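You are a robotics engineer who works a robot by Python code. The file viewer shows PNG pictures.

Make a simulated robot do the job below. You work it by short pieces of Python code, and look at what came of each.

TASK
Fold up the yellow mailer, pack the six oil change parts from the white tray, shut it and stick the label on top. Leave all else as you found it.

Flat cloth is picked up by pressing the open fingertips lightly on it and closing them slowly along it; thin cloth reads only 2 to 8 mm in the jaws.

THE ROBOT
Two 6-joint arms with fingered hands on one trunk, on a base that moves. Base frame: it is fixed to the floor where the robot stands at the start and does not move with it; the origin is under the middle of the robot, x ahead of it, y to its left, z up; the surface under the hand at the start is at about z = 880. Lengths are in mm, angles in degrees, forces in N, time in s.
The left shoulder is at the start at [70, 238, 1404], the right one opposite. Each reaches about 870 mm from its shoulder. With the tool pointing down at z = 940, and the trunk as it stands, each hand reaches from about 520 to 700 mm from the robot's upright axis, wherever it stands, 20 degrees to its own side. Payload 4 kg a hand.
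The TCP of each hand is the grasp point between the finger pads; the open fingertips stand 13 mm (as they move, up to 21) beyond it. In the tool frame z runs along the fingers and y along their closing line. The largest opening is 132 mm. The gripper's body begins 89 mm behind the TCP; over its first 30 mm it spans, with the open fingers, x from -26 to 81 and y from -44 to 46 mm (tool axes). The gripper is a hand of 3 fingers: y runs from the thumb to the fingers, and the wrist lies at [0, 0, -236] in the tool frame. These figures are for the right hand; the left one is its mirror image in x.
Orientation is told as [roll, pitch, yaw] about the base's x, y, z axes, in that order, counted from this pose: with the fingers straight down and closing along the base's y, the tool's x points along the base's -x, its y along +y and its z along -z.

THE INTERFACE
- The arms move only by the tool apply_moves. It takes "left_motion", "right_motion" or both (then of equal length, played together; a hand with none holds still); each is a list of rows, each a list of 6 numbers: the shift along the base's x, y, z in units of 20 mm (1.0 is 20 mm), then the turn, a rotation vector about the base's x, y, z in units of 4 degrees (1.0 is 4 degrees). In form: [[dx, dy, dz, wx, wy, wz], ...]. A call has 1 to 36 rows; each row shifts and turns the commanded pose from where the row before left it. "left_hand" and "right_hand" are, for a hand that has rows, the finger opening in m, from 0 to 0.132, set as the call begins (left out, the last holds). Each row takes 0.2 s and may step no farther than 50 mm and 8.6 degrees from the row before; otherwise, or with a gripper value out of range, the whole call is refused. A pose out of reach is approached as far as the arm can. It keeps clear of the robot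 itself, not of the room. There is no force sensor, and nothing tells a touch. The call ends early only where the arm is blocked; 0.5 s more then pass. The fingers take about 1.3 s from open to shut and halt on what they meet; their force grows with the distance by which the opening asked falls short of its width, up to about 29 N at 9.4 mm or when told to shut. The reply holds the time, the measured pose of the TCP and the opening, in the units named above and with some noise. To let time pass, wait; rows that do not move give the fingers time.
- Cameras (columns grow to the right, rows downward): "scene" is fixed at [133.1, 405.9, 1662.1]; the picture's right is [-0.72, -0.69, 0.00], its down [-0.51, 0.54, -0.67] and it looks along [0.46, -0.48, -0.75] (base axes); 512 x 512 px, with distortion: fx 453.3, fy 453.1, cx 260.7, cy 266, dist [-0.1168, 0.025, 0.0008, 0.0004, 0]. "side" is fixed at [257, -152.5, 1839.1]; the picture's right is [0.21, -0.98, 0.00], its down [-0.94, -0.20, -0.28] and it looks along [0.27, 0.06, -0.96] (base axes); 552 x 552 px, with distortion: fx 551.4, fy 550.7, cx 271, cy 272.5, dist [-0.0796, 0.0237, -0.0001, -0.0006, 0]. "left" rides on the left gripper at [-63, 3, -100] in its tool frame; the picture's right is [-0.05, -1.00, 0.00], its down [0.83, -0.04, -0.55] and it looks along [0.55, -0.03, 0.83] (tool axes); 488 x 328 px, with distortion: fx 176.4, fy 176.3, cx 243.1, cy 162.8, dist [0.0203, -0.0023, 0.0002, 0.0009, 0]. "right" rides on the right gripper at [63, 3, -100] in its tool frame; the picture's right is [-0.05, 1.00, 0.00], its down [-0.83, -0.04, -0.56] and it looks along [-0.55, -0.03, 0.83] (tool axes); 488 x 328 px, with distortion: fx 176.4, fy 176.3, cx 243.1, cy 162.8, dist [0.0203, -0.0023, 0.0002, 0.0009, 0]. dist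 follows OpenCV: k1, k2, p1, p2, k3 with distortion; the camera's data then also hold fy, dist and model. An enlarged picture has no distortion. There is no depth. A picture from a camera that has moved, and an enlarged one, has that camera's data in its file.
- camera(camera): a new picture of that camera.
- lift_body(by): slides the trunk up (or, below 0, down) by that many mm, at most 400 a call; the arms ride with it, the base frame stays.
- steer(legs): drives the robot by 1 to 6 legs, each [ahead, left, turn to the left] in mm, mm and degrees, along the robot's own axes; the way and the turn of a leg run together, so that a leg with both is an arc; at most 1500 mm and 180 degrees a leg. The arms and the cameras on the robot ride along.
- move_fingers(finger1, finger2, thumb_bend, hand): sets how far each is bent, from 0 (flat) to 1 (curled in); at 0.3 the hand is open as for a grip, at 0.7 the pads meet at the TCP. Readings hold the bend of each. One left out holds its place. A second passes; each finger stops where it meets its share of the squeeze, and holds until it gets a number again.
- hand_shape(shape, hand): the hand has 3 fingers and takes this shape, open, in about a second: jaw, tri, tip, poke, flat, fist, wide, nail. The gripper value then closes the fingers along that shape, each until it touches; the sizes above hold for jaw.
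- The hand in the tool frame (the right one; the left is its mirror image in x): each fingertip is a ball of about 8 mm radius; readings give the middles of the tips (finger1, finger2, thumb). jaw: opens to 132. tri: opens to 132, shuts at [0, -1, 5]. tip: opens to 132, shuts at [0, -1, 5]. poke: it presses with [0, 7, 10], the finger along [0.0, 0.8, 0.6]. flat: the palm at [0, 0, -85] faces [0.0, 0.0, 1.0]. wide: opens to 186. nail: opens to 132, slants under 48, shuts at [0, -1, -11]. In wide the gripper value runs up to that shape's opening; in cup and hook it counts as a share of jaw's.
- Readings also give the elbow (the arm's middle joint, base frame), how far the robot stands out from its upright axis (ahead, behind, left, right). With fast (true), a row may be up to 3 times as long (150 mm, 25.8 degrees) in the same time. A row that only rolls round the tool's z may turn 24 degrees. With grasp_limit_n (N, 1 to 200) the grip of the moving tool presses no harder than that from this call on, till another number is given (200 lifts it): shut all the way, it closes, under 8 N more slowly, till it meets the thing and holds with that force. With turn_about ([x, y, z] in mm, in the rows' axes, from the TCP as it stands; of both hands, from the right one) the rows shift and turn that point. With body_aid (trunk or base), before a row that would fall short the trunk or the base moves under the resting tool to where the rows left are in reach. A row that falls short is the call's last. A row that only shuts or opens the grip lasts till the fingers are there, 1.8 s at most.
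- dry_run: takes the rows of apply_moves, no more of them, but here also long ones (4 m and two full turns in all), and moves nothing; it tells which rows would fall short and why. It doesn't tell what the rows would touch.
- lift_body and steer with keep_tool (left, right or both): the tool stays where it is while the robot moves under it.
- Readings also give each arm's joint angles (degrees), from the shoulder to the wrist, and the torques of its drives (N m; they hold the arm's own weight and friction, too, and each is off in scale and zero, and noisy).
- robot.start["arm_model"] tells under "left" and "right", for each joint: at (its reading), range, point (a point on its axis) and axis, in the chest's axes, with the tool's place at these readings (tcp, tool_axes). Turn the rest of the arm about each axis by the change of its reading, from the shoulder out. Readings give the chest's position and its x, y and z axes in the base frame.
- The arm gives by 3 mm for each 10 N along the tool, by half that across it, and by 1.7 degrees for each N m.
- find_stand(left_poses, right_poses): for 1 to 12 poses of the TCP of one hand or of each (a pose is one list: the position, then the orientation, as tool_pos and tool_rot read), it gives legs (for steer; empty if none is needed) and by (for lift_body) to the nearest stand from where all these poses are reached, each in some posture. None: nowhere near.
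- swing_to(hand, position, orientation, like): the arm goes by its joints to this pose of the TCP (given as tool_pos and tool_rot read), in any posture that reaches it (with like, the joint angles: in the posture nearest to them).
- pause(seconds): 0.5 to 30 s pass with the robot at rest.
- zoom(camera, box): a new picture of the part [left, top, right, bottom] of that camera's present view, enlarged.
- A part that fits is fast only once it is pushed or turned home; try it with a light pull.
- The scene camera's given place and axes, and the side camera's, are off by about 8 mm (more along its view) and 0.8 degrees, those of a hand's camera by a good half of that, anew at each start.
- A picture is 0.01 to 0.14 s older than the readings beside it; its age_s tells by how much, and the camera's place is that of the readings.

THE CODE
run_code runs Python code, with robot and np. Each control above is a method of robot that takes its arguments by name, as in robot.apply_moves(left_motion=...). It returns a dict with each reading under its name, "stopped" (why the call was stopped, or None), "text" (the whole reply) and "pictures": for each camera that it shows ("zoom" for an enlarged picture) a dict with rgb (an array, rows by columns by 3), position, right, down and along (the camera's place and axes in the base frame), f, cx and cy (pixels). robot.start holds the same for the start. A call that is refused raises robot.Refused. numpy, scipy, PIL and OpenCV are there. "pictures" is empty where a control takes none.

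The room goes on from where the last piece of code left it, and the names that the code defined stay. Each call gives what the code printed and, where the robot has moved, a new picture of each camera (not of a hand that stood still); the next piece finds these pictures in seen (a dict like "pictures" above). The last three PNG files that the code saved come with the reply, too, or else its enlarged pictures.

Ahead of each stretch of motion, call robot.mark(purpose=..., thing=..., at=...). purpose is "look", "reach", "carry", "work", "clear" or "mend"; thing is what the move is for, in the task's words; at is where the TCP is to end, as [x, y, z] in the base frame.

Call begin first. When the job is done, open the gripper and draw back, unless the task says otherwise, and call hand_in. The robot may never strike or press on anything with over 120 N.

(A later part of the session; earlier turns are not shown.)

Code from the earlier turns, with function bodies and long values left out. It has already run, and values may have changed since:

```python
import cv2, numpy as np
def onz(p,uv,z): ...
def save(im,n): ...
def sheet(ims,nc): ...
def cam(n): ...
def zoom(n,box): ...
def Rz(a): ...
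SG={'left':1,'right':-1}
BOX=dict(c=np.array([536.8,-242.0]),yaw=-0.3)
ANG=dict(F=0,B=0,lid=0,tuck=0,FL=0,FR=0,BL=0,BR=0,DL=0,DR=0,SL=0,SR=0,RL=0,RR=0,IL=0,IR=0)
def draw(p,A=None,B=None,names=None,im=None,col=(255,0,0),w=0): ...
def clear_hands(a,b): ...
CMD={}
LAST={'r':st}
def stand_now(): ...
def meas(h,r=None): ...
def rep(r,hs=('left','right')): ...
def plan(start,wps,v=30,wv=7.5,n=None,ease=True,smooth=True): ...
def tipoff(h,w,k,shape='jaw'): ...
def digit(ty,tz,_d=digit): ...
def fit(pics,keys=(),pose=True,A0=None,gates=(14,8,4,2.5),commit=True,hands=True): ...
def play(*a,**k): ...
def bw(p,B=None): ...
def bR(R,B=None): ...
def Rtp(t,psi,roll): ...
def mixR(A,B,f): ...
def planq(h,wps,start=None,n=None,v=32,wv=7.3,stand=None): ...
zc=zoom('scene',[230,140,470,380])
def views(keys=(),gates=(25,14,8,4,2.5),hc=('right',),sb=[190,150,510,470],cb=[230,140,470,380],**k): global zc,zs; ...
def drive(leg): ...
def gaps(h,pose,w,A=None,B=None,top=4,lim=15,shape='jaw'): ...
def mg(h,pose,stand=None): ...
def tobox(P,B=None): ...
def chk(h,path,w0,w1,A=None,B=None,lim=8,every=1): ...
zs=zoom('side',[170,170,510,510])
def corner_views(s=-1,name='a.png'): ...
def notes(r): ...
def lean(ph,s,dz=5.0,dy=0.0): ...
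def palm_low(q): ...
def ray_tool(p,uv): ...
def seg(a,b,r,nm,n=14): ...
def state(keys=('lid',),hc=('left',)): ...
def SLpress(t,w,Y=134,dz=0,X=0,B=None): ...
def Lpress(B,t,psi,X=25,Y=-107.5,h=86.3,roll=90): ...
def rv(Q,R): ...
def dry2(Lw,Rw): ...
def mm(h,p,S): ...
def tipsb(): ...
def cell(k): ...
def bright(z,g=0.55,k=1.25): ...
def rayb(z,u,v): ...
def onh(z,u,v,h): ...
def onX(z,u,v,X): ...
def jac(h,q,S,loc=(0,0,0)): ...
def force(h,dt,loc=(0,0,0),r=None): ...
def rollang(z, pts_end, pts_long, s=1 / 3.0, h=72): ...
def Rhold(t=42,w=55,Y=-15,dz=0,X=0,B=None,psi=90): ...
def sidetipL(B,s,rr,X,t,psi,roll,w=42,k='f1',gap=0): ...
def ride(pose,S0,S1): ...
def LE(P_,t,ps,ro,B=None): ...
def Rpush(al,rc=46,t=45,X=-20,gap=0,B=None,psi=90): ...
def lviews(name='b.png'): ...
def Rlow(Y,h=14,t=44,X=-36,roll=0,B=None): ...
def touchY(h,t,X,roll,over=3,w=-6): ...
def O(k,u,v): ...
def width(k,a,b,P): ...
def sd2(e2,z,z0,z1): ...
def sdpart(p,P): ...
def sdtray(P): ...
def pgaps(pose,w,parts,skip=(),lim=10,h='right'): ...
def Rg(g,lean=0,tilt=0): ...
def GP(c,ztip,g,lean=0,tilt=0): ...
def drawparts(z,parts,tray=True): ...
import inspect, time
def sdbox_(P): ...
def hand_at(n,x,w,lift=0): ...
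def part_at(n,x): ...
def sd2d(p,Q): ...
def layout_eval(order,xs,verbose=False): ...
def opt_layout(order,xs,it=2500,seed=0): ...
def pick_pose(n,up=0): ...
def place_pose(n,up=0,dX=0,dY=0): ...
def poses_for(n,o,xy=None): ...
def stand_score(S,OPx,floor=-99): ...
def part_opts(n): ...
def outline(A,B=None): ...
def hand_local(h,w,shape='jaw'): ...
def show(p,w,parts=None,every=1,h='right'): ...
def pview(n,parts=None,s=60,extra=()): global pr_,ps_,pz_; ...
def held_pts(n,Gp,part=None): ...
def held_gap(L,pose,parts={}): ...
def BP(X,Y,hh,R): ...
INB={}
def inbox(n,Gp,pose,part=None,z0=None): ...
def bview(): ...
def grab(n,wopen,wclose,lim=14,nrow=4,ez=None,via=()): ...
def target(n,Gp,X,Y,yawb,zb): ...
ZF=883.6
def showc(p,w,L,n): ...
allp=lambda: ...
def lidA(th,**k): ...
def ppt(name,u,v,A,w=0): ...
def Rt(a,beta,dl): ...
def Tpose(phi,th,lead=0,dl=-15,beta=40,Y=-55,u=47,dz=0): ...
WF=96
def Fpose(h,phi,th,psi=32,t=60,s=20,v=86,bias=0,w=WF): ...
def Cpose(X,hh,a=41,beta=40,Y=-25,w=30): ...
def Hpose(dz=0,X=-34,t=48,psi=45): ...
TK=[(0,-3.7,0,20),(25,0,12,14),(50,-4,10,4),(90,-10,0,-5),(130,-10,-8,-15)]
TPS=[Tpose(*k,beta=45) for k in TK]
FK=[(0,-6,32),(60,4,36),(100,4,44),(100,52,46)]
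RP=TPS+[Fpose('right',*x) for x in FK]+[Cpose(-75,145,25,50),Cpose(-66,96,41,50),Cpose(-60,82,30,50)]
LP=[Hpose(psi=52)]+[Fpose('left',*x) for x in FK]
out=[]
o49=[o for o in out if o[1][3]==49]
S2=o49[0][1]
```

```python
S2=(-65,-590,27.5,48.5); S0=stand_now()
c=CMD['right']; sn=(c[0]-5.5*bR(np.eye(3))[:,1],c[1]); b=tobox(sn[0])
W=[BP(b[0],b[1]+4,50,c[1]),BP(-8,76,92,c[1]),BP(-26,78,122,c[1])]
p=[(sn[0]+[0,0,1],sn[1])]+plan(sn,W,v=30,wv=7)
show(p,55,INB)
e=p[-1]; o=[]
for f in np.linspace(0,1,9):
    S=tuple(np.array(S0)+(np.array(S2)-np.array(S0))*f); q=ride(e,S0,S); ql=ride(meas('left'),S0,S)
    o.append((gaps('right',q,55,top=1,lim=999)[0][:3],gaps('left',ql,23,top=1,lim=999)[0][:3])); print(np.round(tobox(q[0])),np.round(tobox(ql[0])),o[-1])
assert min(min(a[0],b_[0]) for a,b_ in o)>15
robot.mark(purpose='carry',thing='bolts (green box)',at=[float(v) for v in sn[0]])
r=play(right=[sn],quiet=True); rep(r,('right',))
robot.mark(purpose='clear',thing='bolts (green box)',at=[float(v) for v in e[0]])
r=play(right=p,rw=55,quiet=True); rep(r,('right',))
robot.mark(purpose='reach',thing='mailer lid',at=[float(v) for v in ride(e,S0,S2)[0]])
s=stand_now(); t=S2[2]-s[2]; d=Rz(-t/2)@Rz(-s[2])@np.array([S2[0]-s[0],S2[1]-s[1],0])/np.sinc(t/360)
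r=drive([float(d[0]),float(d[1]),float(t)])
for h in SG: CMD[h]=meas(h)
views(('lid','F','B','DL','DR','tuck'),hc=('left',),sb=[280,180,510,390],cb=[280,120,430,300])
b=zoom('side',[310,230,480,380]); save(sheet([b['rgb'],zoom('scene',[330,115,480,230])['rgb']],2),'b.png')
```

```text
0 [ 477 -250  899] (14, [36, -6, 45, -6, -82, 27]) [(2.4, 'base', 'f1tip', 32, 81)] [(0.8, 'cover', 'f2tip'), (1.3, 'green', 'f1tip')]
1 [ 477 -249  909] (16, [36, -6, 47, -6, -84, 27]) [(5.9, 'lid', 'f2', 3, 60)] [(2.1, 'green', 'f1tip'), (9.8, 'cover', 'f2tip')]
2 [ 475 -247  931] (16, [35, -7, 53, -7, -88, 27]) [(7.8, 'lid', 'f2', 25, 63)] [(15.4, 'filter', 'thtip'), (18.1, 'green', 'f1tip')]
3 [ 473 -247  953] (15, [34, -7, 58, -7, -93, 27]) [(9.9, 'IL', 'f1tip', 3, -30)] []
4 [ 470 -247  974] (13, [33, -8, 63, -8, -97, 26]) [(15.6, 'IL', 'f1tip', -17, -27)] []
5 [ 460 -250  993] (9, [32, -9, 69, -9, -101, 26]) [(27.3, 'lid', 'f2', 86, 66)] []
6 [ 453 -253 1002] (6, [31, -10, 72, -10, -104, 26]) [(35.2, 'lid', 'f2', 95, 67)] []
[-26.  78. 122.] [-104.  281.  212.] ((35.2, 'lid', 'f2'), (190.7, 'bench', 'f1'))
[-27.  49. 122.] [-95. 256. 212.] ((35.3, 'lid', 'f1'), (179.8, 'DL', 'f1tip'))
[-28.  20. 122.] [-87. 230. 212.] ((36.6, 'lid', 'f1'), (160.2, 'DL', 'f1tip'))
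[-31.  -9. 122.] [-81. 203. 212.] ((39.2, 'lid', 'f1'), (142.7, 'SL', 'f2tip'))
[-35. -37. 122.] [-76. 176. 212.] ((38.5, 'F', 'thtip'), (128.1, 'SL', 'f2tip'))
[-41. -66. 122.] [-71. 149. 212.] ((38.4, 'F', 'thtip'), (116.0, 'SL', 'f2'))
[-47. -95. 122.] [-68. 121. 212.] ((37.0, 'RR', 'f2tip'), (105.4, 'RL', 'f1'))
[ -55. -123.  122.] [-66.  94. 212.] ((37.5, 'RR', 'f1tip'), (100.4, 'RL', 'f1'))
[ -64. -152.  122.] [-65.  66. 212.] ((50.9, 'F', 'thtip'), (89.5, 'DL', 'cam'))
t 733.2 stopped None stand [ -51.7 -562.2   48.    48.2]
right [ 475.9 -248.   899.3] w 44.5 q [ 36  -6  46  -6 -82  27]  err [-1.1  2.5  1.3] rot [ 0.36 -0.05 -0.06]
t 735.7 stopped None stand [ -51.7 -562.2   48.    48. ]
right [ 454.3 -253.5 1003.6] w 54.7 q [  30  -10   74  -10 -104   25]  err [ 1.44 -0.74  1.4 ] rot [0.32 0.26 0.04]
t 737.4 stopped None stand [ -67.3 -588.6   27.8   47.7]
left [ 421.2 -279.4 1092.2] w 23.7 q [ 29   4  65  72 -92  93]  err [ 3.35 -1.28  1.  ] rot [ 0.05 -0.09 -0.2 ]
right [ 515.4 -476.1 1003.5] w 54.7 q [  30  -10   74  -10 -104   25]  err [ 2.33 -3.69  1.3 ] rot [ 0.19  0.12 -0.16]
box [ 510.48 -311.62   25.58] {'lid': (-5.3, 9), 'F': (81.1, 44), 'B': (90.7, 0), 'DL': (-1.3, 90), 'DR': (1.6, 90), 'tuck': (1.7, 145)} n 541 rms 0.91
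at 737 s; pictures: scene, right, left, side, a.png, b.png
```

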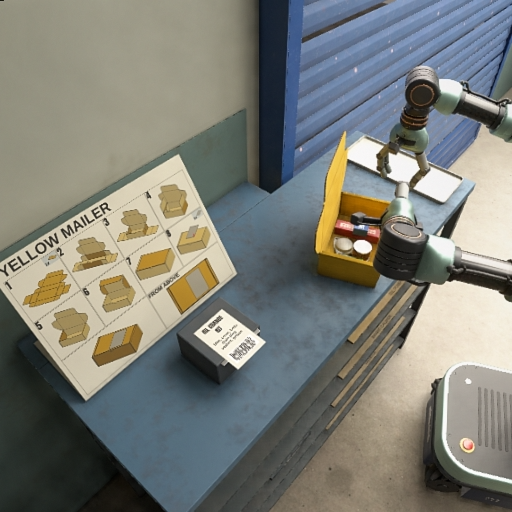

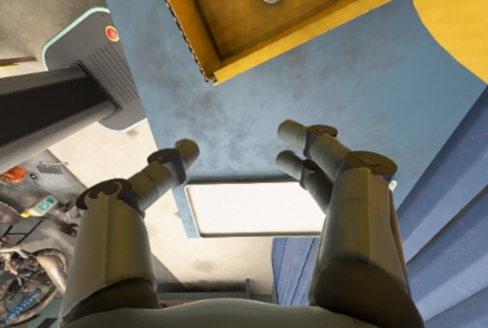

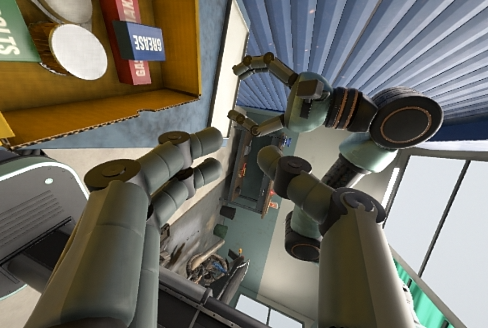

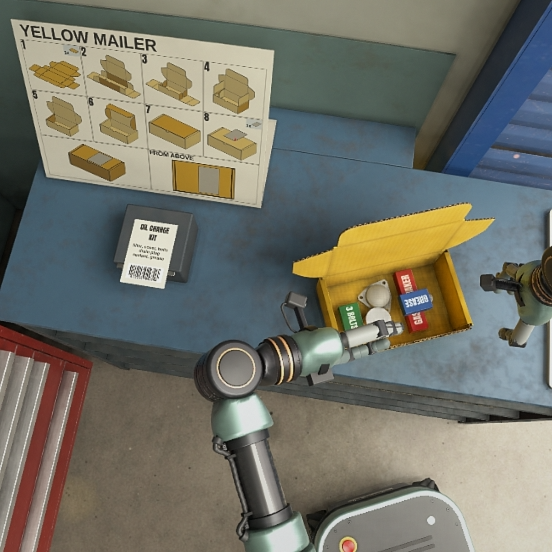

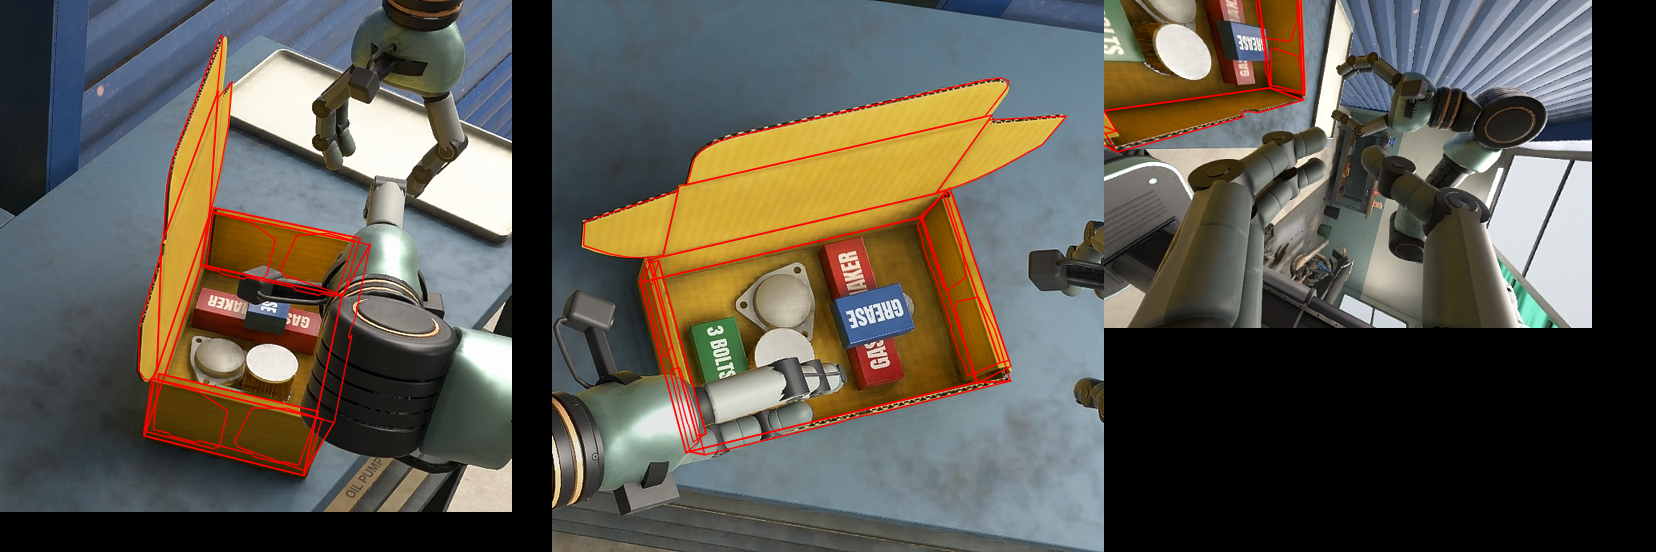

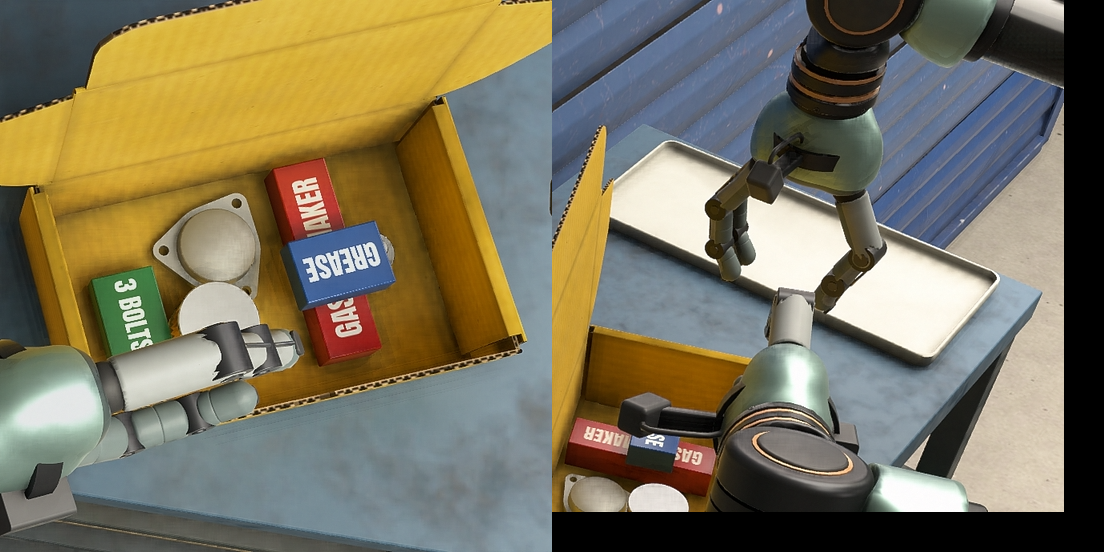

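```python
BOX.update(c=np.array([509.45,-312.4]),yaw=25.1); ANG.update(F=84.5,B=88.7,lid=-2.5,DL=0,DR=0,tuck=0)
views(('lid','tuck','DL','DR'),hc=('right',),sb=[280,180,510,390],cb=[280,120,430,300],commit=False)
Q=onz(b,[(96,276),(152,266),(170,340)],ZF+17); print('green',np.round([tobox(q) for q in Q],1).tolist())
Sx=stand_now(); T0=Tpose(*TK[0],beta=45); pre=(T0[0]-48*T0[1][:,2],T0[1]); H0=Hpose(-14,psi=52)
vR=BP(20,-135,255,mixR(CMD['right'][1],pre[1],0.7))
pR=planq('right',[vR,pre],v=30,wv=7.5)
pL0=planq('left',[H0],v=30,wv=7.8); k=int(len(pL0)*0.55)
vL=BP(-52,108,150,pL0[k][1]); pL=planq('left',[vL,H0],v=30,wv=7.9)
n=max(len(pR),len(pL)); pR=planq('right',[vR,pre],n=n); print(len(pL),n)
for i in range(n): print(i,np.round(tobox(pL[i][0])).astype(int),mg('left',pL[i]),gaps('left',pL[i],0,top=1,lim=60),'|',np.round(tobox(pR[i][0])).astype(int),mg('right',pR[i]),gaps('right',pR[i],44,top=1,lim=60),clear_hands(('left',*pL[i],0),('right',*pR[i],44))[1])
```

```text
box [ 508.54 -312.5    25.14] {'lid': (-2.9, 11), 'tuck': (0.8, 152), 'DL': (-0.5, 90), 'DR': (-0.2, 91)} n 603 rms 0.99
green [[22.4, 85.7, 20.4], [21.0, 54.3, 20.4], [-21.0, 55.6, 20.4]]
22 22
0 [-66  69 210] (23, [30, 3, 63, 71, -91, 89]) [] | [ -60 -153  127] (10, [31, -8, 73, -7, -104, 26]) [(53.0, 'SR', 'thtip', 120, -88)] 129.7
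1 [-65  72 205] (24, [29, 3, 65, 70, -90, 82]) [] | [ -53 -157  135] (11, [31, -6, 74, -3, -104, 25]) [(59.0, 'SR', 'thtip', 128, -81)] 143.9
2 [-65  75 201] (25, [28, 4, 66, 69, -90, 74]) [] | [ -46 -160  143] (11, [32, -5, 74, 0, -104, 25]) [] 158.4
3 [-64  78 196] (26, [27, 4, 67, 68, -89, 67]) [] | [ -39 -163  151] (11, [33, -3, 75, 4, -104, 25]) [(55.4, 'DR', 'f1', 66, 92)] 173.1
4 [-63  81 192] (26, [27, 4, 68, 67, -88, 60]) [] | [ -32 -165  160] (11, [33, -2, 75, 7, -103, 25]) [(49.9, 'DR', 'f1', 68, 102)] 187.9
5 [-62  84 187] (26, [26, 4, 69, 66, -87, 53]) [] | [ -26 -166  169] (12, [34, 0, 76, 11, -103, 25]) [(45.8, 'DR', 'f1', 70, 113)] 202.7
6 [-60  87 182] (26, [25, 4, 70, 64, -86, 45]) [] | [ -19 -166  178] (12, [34, 1, 76, 14, -103, 25]) [(44.0, 'DR', 'f1', 70, 123)] 213.9
7 [-59  90 177] (26, [24, 4, 71, 63, -85, 38]) [] | [ -13 -165  188] (12, [35, 2, 76, 17, -102, 25]) [(44.8, 'DR', 'f1', 69, 134)] 218.3
8 [-57  94 171] (26, [24, 4, 72, 61, -83, 30]) [] | [  -8 -163  197] (13, [36, 3, 76, 20, -102, 25]) [(45.7, 'DR', 'f1tip', 57, 125)] 223.1
9 [-56  98 166] (26, [23, 4, 73, 60, -82, 23]) [] | [  -2 -160  207] (13, [36, 3, 76, 22, -101, 24]) [(46.0, 'DR', 'f1tip', 54, 136)] 225.8
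10 [-54 102 160] (26, [22, 4, 73, 59, -81, 16]) [] | [   3 -157  217] (14, [37, 4, 76, 25, -101, 24]) [(48.2, 'DR', 'f1tip', 50, 146)] 227.8
11 [-53 106 153] (26, [22, 4, 74, 57, -80, 8]) [] | [   7 -153  226] (14, [37, 4, 77, 27, -100, 24]) [(51.8, 'DR', 'f1tip', 46, 157)] 230.3
12 [-51 110 146] (26, [21, 4, 74, 55, -79, 1]) [(55.0, 'RL', 'f2tip', 0, 41)] | [  12 -148  235] (15, [38, 4, 77, 29, -100, 24]) [(48.0, 'tuck', 'f1tip', 38, -143)] 233.3
13 [-49 113 140] (26, [21, 4, 74, 54, -78, -7]) [(50.4, 'RL', 'f2tip', -3, 38)] | [  16 -142  244] (15, [39, 5, 77, 31, -99, 24]) [(42.0, 'tuck', 'f1tip', 48, -138)] 235.2
14 [-48 115 134] (26, [20, 3, 75, 52, -76, -14]) [(46.3, 'RL', 'f2tip', -5, 35)] | [  19 -136  253] (16, [39, 5, 77, 32, -99, 23]) [(37.4, 'tuck', 'f1tip', 58, -131)] 236.2
15 [-46 115 129] (25, [20, 3, 75, 50, -75, -22]) [(40.5, 'RL', 'thtip', 3, 51)] | [  23 -130  262] (17, [40, 5, 76, 34, -98, 23]) [(32.9, 'tuck', 'f1tip', 67, -125)] 236.1
16 [-43 114 124] (25, [19, 2, 75, 48, -73, -29]) [(34.8, 'RL', 'thtip', 2, 48)] | [  28 -123  269] (18, [40, 5, 76, 36, -97, 23]) [(29.4, 'tuck', 'f1tip', 76, -118)] 231.9
17 [-41 113 119] (24, [19, 1, 76, 46, -72, -36]) [(29.6, 'RL', 'thtip', 3, 45)] | [  35 -116  274] (20, [41, 5, 74, 38, -95, 22]) [(25.8, 'tuck', 'f1tip', 82, -110)] 227.2
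18 [-39 111 115] (23, [18, 1, 76, 45, -70, -44]) [(24.7, 'RL', 'thtip', 4, 42)] | [  43 -108  277] (22, [42, 5, 72, 40, -93, 20]) [(22.2, 'tuck', 'f1tip', 87, -103)] 222.5
19 [-36 109 110] (22, [18, 0, 76, 42, -69, -51]) [(20.0, 'RL', 'thtip', 0, 44)] | [  51 -101  279] (24, [43, 4, 70, 42, -90, 19]) [(18.7, 'tuck', 'f2tip', 74, -113)] 218.4
20 [-34 106 106] (19, [17, -1, 76, 40, -67, -58]) [(15.7, 'RL', 'thtip', 0, 40)] | [ 60 -93 281] (27, [44, 4, 67, 44, -88, 18]) [(16.1, 'tuck', 'f2tip', 76, -106)] 213.5
21 [-33 105 104] (18, [17, -2, 76, 39, -67, -62]) [(13.6, 'RL', 'thtip', 0, 38)] | [ 64 -90 281] (27, [44, 4, 66, 44, -87, 17]) [(16.0, 'tuck', 'f2tip', 77, -102)] 211.7
at 737 s; pictures: a.png
```

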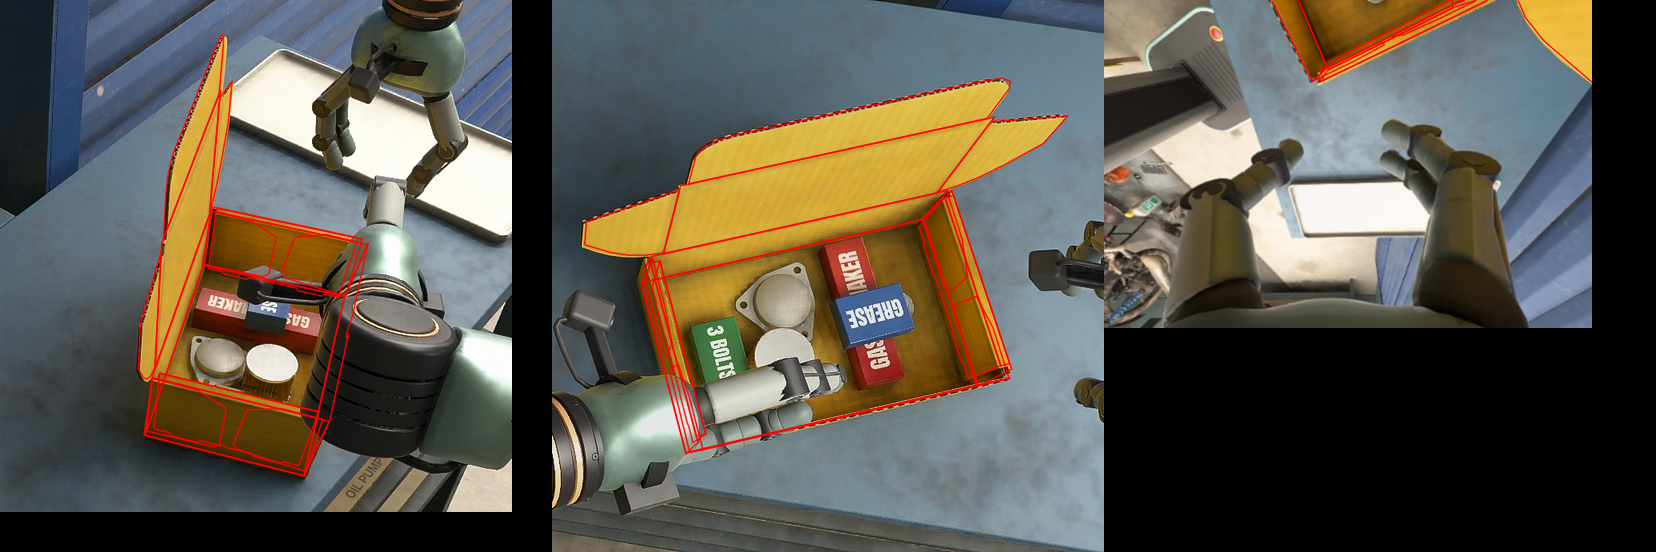

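```python
def Hpose(dz=0,X=-34,t=48,psi=52,Y=109.5):
    R=bR(Rtp(t,-psi,180)); return (bw([X,Y,72+8.7-dz])-R@tipoff('left',0,'th'),R)
H0=Hpose(-12); pL=planq('left',[vL,H0],n=22)
robot.mark(purpose='reach',thing='tuck flap of the lid (left hand steadies the mailer)',at=[float(v) for v in T0[0]])
r=play(left=pL,right=pR,lw=0,rw=44)
def two(keys=None,sb=[250,150,530,400],cb=[270,100,450,310],**k):
    global zs,zc,hl_,hr_
    zs=zoom('side',sb); zc=zoom('scene',cb); hl_=cam('left'); hr_=cam('right')
    if keys is not None: fit([zs,zc],keys=keys,gates=(25,14,8,4,2.5),**k)
    big=lambda im:cv2.resize(im,None,fx=1.5,fy=1.5,interpolation=cv2.INTER_CUBIC)
    save(sheet([draw(zc),draw(zs),big(draw(hl_)),big(draw(hr_))],2),'a.png')
    for h in ('left','right'):
        pm=meas(h); print(h,[np.round(tobox(pm[0]+pm[1]@np.array(t)),1).tolist() for t in LAST['r'][h+'_fingertips']])
two()
```

```text
t 742.4 stopped None stand [ -67.2 -588.7   27.8   49.1]
left [ 434.4 -229.9  981.5] w 0.0 q [ 16  -1  77  40 -67 -62]  err [ 0.3  -1.28 -0.93] rot [-0.04  0.36 -0.2 ]
right [ 606.1 -367.2 1161.9] w 44.6 q [ 44   4  67  44 -87  17]  err [ 0.79 -0.59  0.3 ] rot [ 0.08 -0.14 -0.17]
left [[-40.2, 96.3, 100.9], [-20.9, 111.2, 100.1], [-31.5, 105.6, 101.7]]
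right [[94.8, -85.9, 292.3], [93.9, -103.3, 275.9], [35.3, -80.3, 273.1]]
at 742 s; pictures: scene, right, left, side, a.png
```

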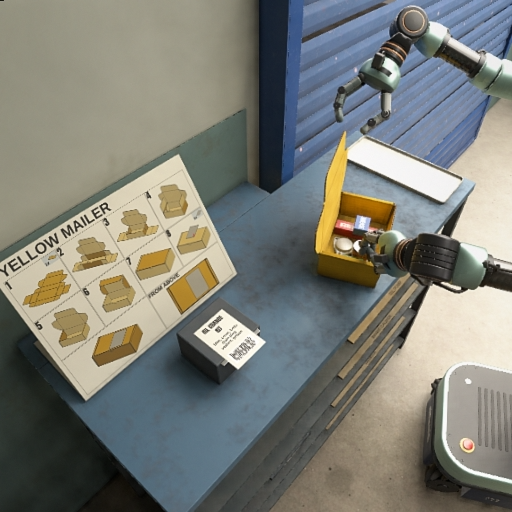

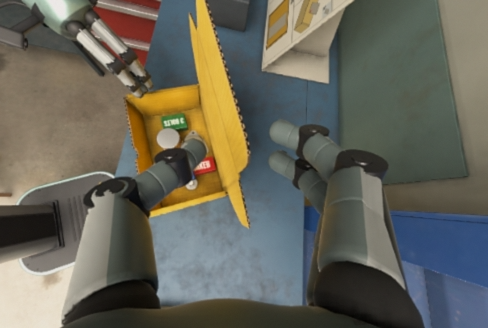

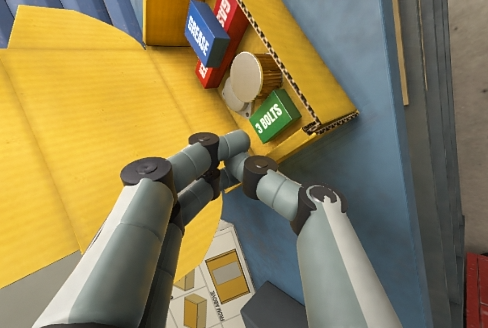

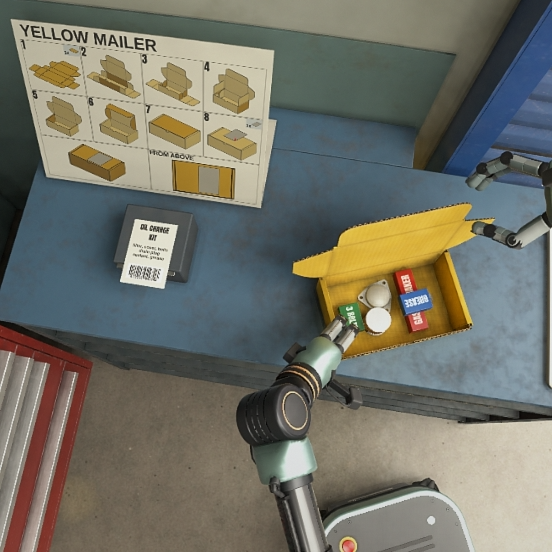

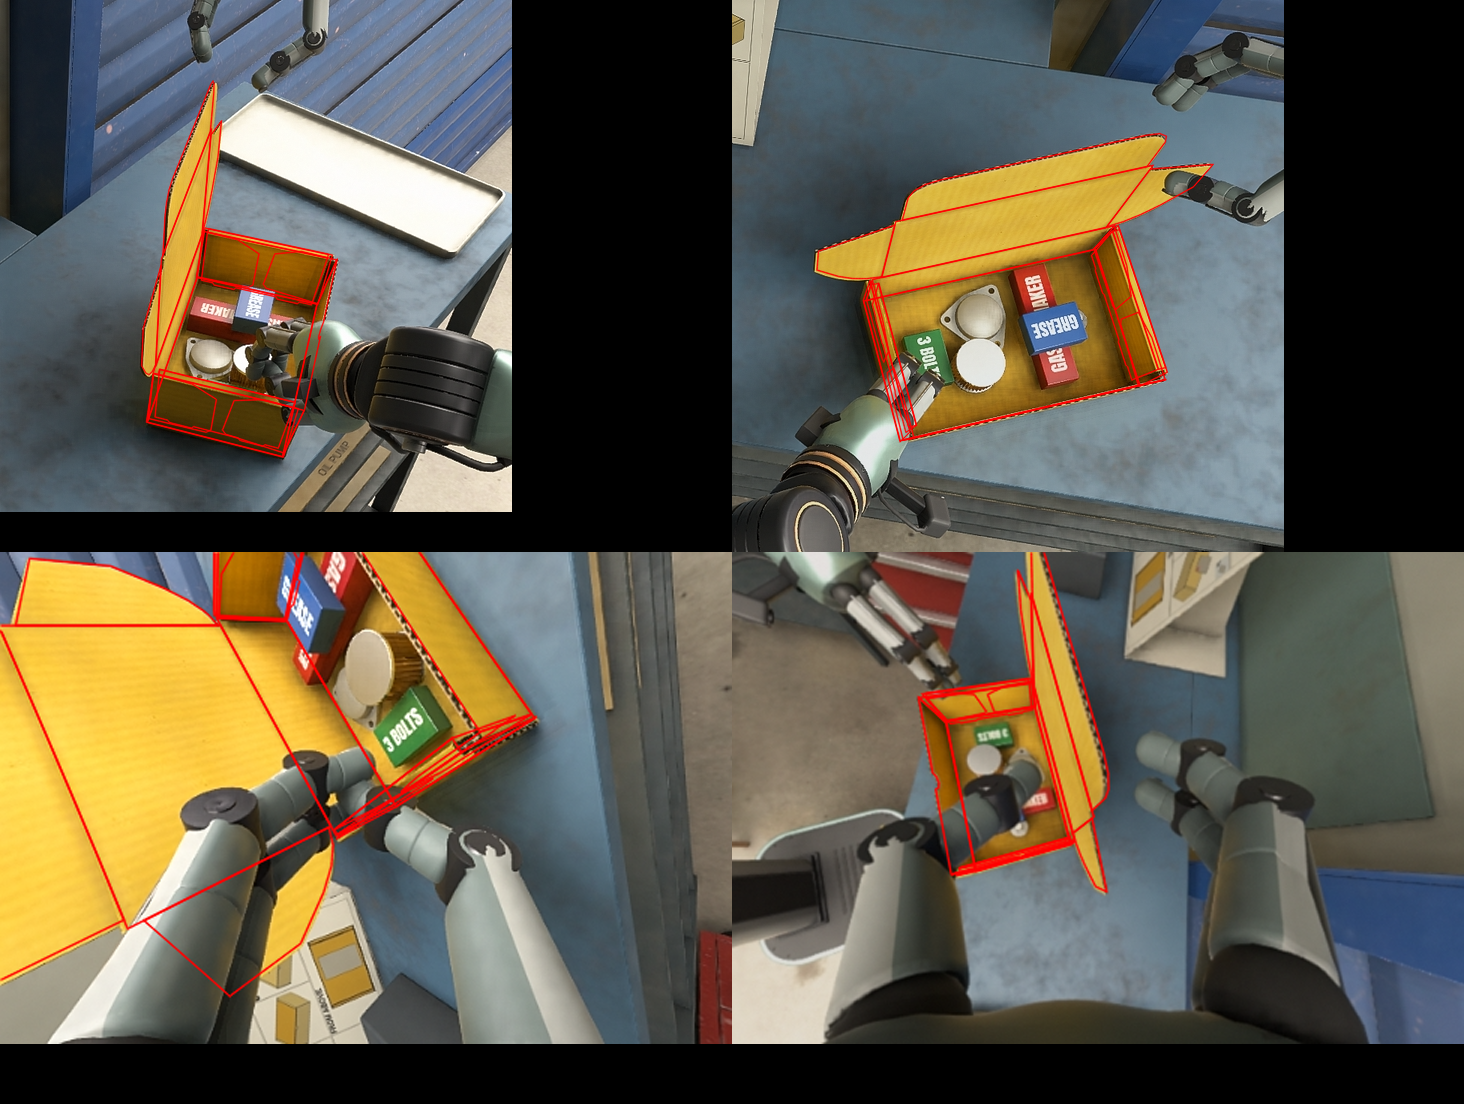

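```python
TK=[(0,-3.8,0,20),(25,0,12,14),(50,-4,10,4),(90,-10,0,-5),(130,-10,-8,-15)]
T0=Tpose(*TK[0],beta=45,u=46)
pR=plan(CMD['right'],[T0],n=4); chk('right',pR,44,30,lim=20)
cl=CMD['left']; H1=(cl[0]+bR(np.eye(3))@[0,2,-26.5],cl[1]); pL=plan(cl,[H1],n=4)
tq0=np.array(LAST['r']['left_joint torques'])
r=play(left=pL,right=pR,rw=30)
r=play(right=[T0],rw=0,grasp_limit_n=200)
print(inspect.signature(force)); print(np.array(r['left_joint torques'])-tq0)
two()
```

```text
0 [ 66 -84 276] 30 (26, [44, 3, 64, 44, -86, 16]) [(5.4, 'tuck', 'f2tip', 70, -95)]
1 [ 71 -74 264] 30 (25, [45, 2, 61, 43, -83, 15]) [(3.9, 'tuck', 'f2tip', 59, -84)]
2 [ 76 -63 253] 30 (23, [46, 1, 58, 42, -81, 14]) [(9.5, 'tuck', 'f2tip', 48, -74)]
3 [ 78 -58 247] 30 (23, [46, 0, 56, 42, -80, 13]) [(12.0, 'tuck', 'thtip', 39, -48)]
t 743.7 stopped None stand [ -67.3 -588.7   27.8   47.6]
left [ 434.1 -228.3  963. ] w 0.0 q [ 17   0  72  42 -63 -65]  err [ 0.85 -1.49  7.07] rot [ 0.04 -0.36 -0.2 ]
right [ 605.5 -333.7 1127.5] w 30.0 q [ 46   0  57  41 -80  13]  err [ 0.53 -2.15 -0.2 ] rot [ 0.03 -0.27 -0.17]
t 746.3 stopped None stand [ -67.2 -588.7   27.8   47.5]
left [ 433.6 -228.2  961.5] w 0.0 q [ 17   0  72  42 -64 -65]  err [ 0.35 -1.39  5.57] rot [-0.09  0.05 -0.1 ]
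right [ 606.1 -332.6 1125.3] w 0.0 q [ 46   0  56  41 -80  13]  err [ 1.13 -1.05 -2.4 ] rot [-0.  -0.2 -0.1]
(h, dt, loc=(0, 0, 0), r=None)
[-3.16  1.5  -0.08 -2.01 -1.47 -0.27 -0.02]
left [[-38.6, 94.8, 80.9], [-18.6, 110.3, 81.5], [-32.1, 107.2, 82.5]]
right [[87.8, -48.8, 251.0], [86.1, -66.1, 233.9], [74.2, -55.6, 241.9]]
at 746 s; pictures: scene, right, left, side, a.png
```

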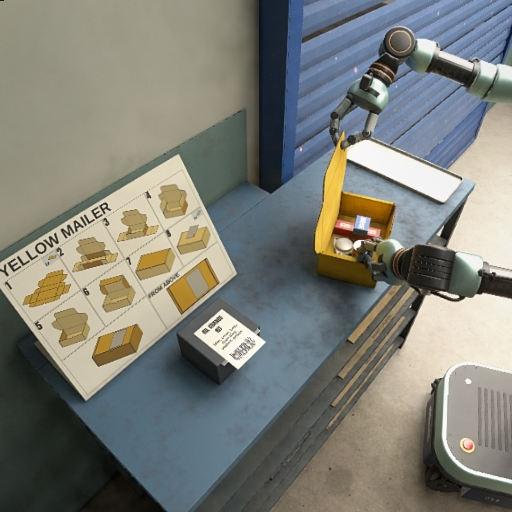

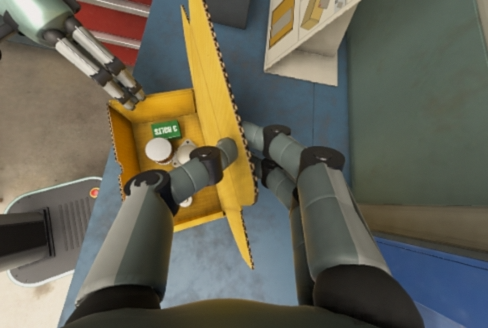

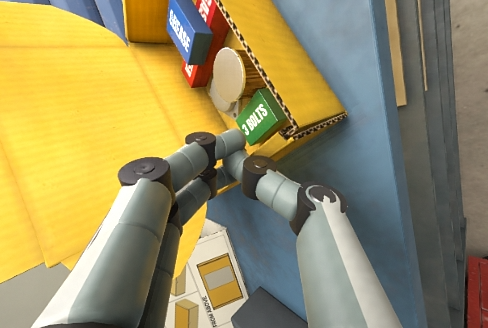

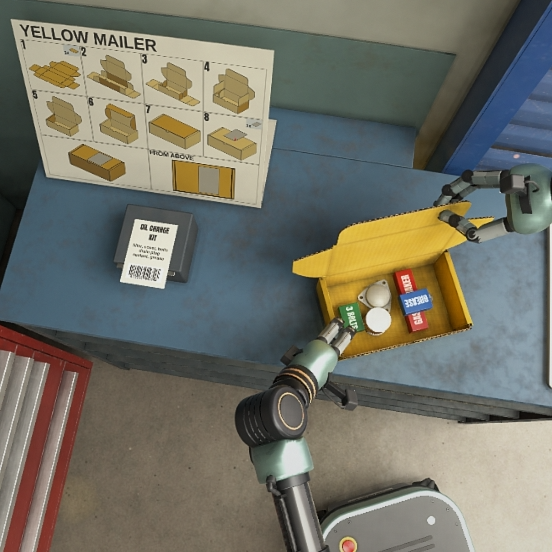

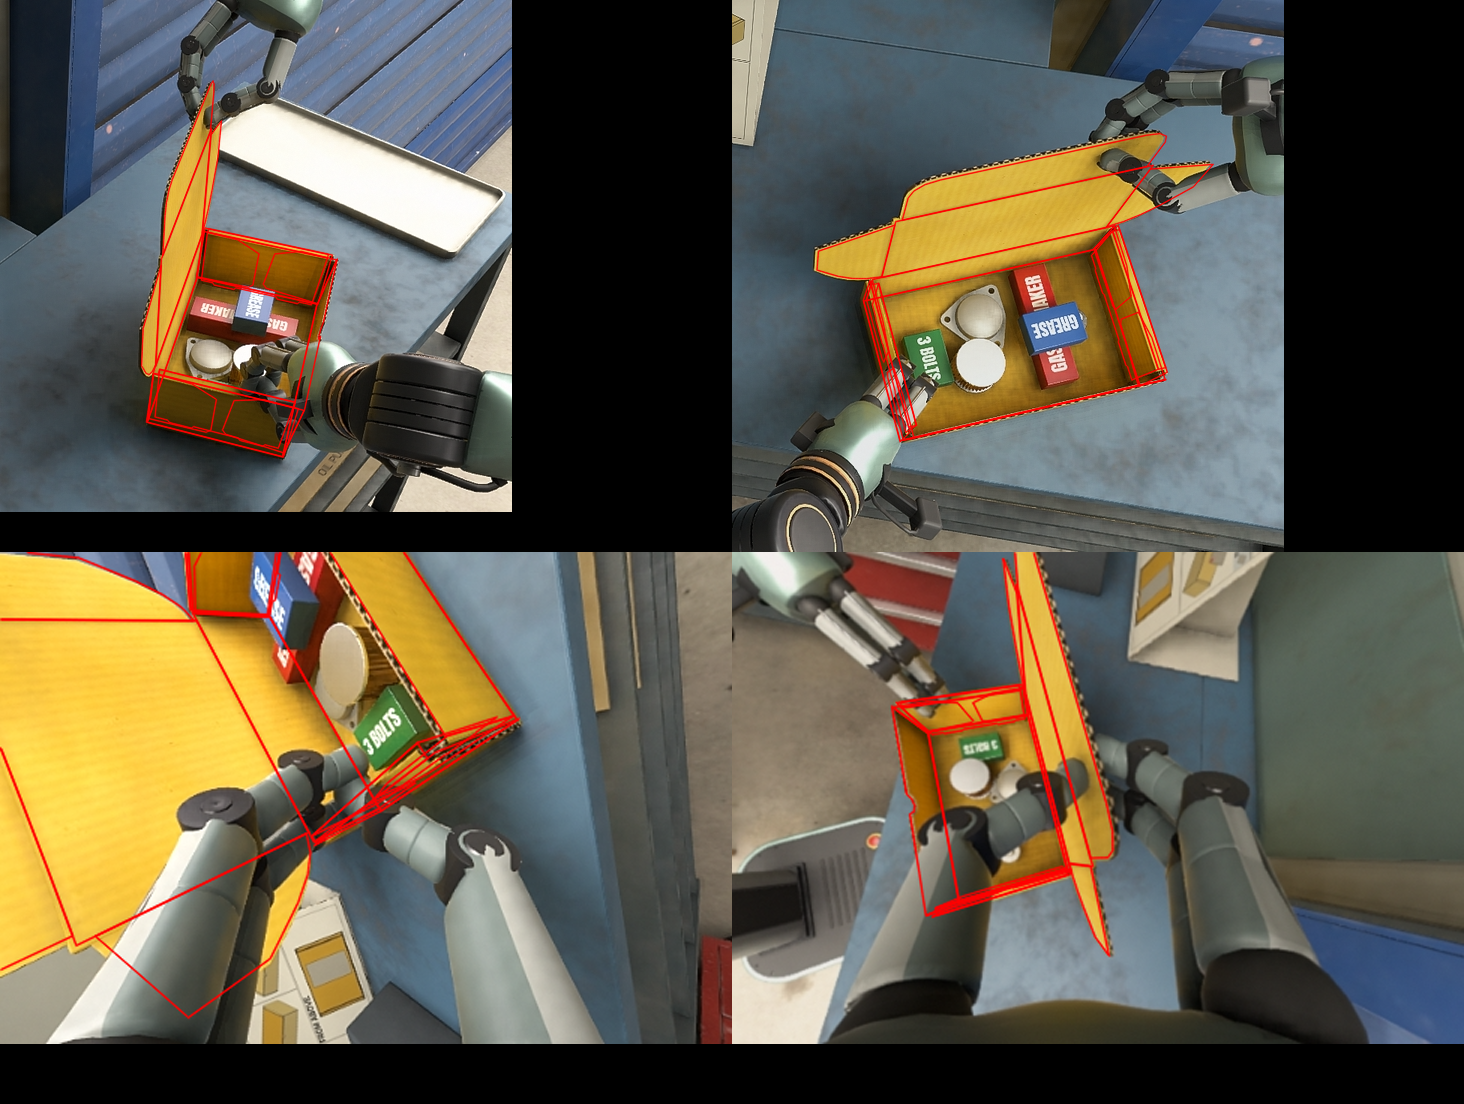

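```python
def Tkey(phi):
    f=lambda ys:float(np.interp(phi,[0,12,25,50,90,130],ys))
    return Tpose(phi,f([-3.8,-1.5,-1,-5,-10,-10]),f([0,7,12,10,0,-8]),f([20,18,14,4,-5,-15]),beta=45,u=f([46,44,43,43,43,43]),dz=f([0,1,2.5,3.5,4,4]))
W=[Tkey(x) for x in (6,12,18,25,33,41,50)]
p=plan(CMD['right'],W,v=14,wv=6.5); print(len(p),[mg('right',x)[0] for x in p])
robot.mark(purpose='work',thing='tuck flap of the lid',at=[float(v) for v in Tkey(130)[0]])
tqR=np.array(LAST['r']['right_joint torques'])
r=play(right=p)
ANG.update(lid=-5-(ANG['B']-90),tuck=45)
two(('lid','tuck','DL','DR'))
```

```text
10 [23, 23, 23, 23, 23, 23, 23, 23, 23, 24]
t 748.8 stopped None stand [ -67.2 -588.7   27.8   49.1]
left [ 433.6 -228.1  961.7] w 0.0 q [ 17   0  72  42 -63 -65]  err [ 0.35 -1.29  5.77] rot [ 0.  -0.  -0.1]
right [ 576.3 -345.2 1113.1] w 0.2 q [ 21   0  79  57 -54 -35]  err [0.36 0.14 6.06] rot [ 0.68 -0.36 -0.16]
box [ 508.89 -313.11   24.64] {'lid': (-4.3, 95), 'tuck': (47.6, 115), 'DL': (-1.0, 80), 'DR': (-13.0, 6)} n 655 rms 0.92
left [[-38.5, 95.0, 81.1], [-18.5, 110.0, 81.2], [-31.1, 107.2, 83.5]]
right [[48.8, -45.6, 244.1], [60.6, -63.3, 229.8], [46.2, -54.1, 226.6]]
at 749 s; pictures: scene, right, side, a.png
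```

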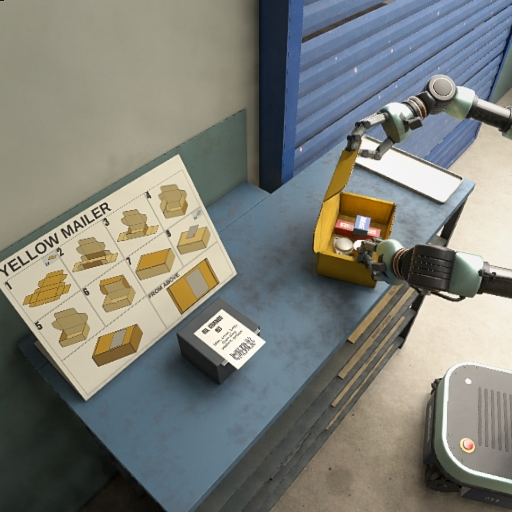

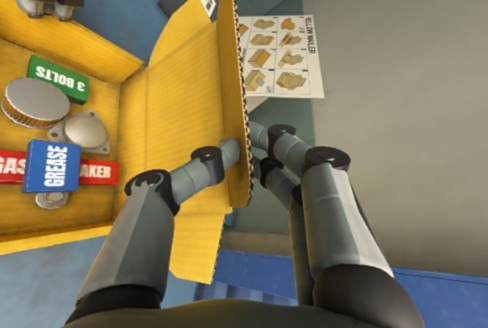

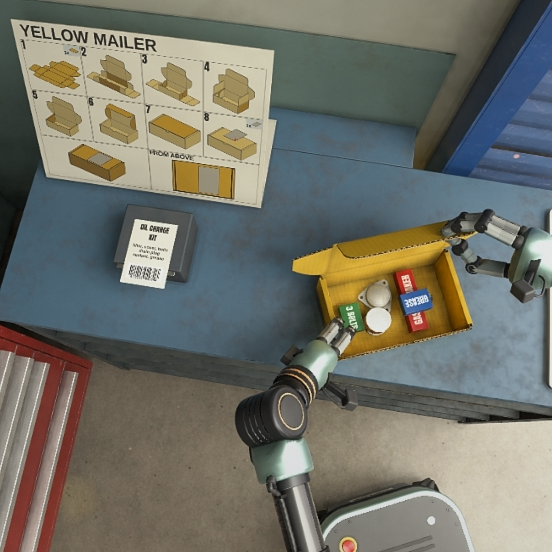

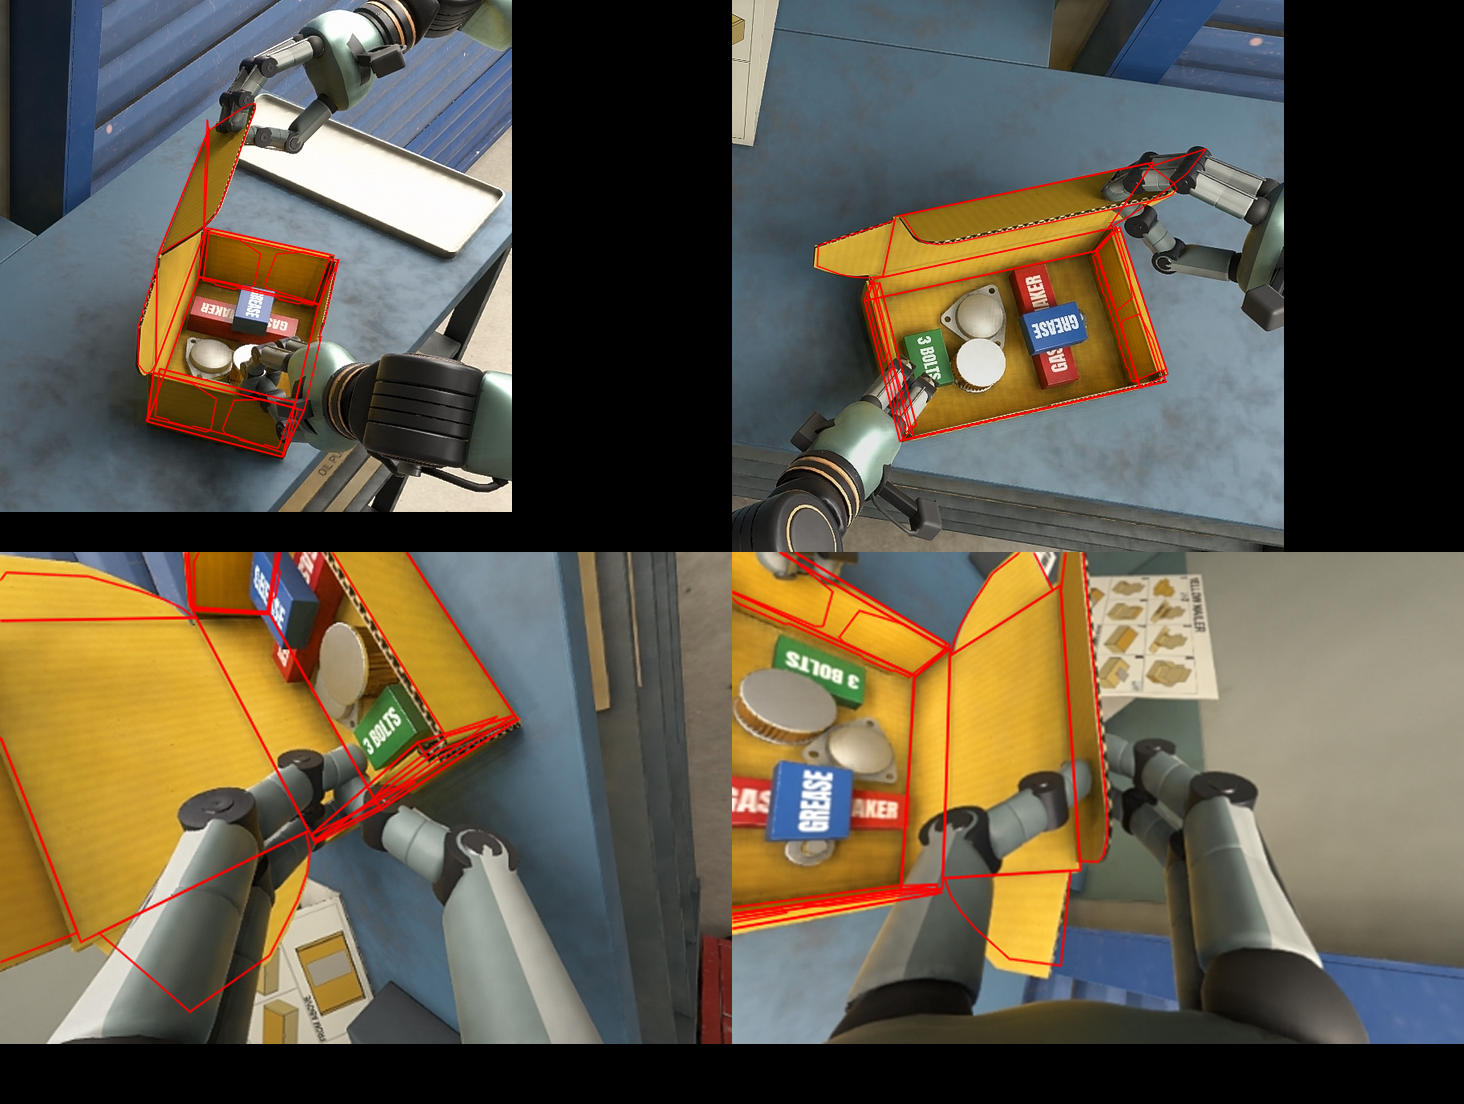

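```python
ANG.update(DR=0,DL=0); BOX.update(c=np.array([509.2,-312.7]),yaw=24.9)
def Tkey(phi):
    f=lambda ys:float(np.interp(phi,[0,12,25,50,90,130,144],ys))
    return Tpose(phi,f([-3.8,-1.5,-1,-5,-10,-11,-11]),f([0,7,12,10,0,-8,-13]),f([20,18,14,4,-5,-15,-17]),beta=45,u=f([46,44,43,43,43,43,43]),dz=f([0,1,2.5,3.5,4.5,5,5]))
W=[Tkey(x) for x in (60,70,80,90,100,110,120,130,137,144)]
p=plan(CMD['right'],W,v=14,wv=6.8); print(len(p),[mg('right',x)[0] for x in p],mg('right',p[-1]))
g=gaps('right',(W[-1][0]+[0,0,5],W[-1][1]),2.5,lidA(-11,tuck=144),top=5,lim=40); print(g,clear_hands(('left',*meas('left'),0),('right',*W[-1],2)))
assert min(mg('right',x)[0] for x in p)>5 and min(x[0] for x in g if x[1]!='tuck')>5
r=play(right=p)
ANG.update(lid=-11-(ANG['B']-90),tuck=140)
two(('lid','tuck'))
```

```text
10 [24, 23, 23, 23, 23, 23, 23, 23, 14, 9] (9, [26, 0, 39, 122, -49, -150])
[(-3.6, 'tuck', 'f2tip', 30, -61), (10.4, 'lid', 'thtip', 86, -56), (26.6, 'DR', 'th', -25, 64)] ('f1-cam', 153.6)
t 751.3 stopped None stand [ -67.2 -588.7   27.8   49.2]
left [ 433.3 -228.   961.7] w 0.0 q [ 17   0  72  42 -63 -65]  err [ 0.05 -1.19  5.77] rot [ 0. -0. -0.]
right [ 589.6 -340.5 1052. ] w 0.0 q [  26    0   40  122  -49 -150]  err [3.34 0.27 9.93] rot [ 1.15 -1.07  0.18]
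box [ 508.57 -312.9    24.85] {'lid': (-14.5, 57), 'tuck': (131.1, 111)} n 617 rms 1.02
left [[-37.0, 95.1, 81.1], [-18.1, 110.0, 81.2], [-30.7, 107.2, 83.5]]
right [[54.6, -47.1, 173.5], [70.8, -63.3, 183.7], [67.2, -57.6, 164.9]]
at 751 s; pictures: scene, right, side, a.png
```

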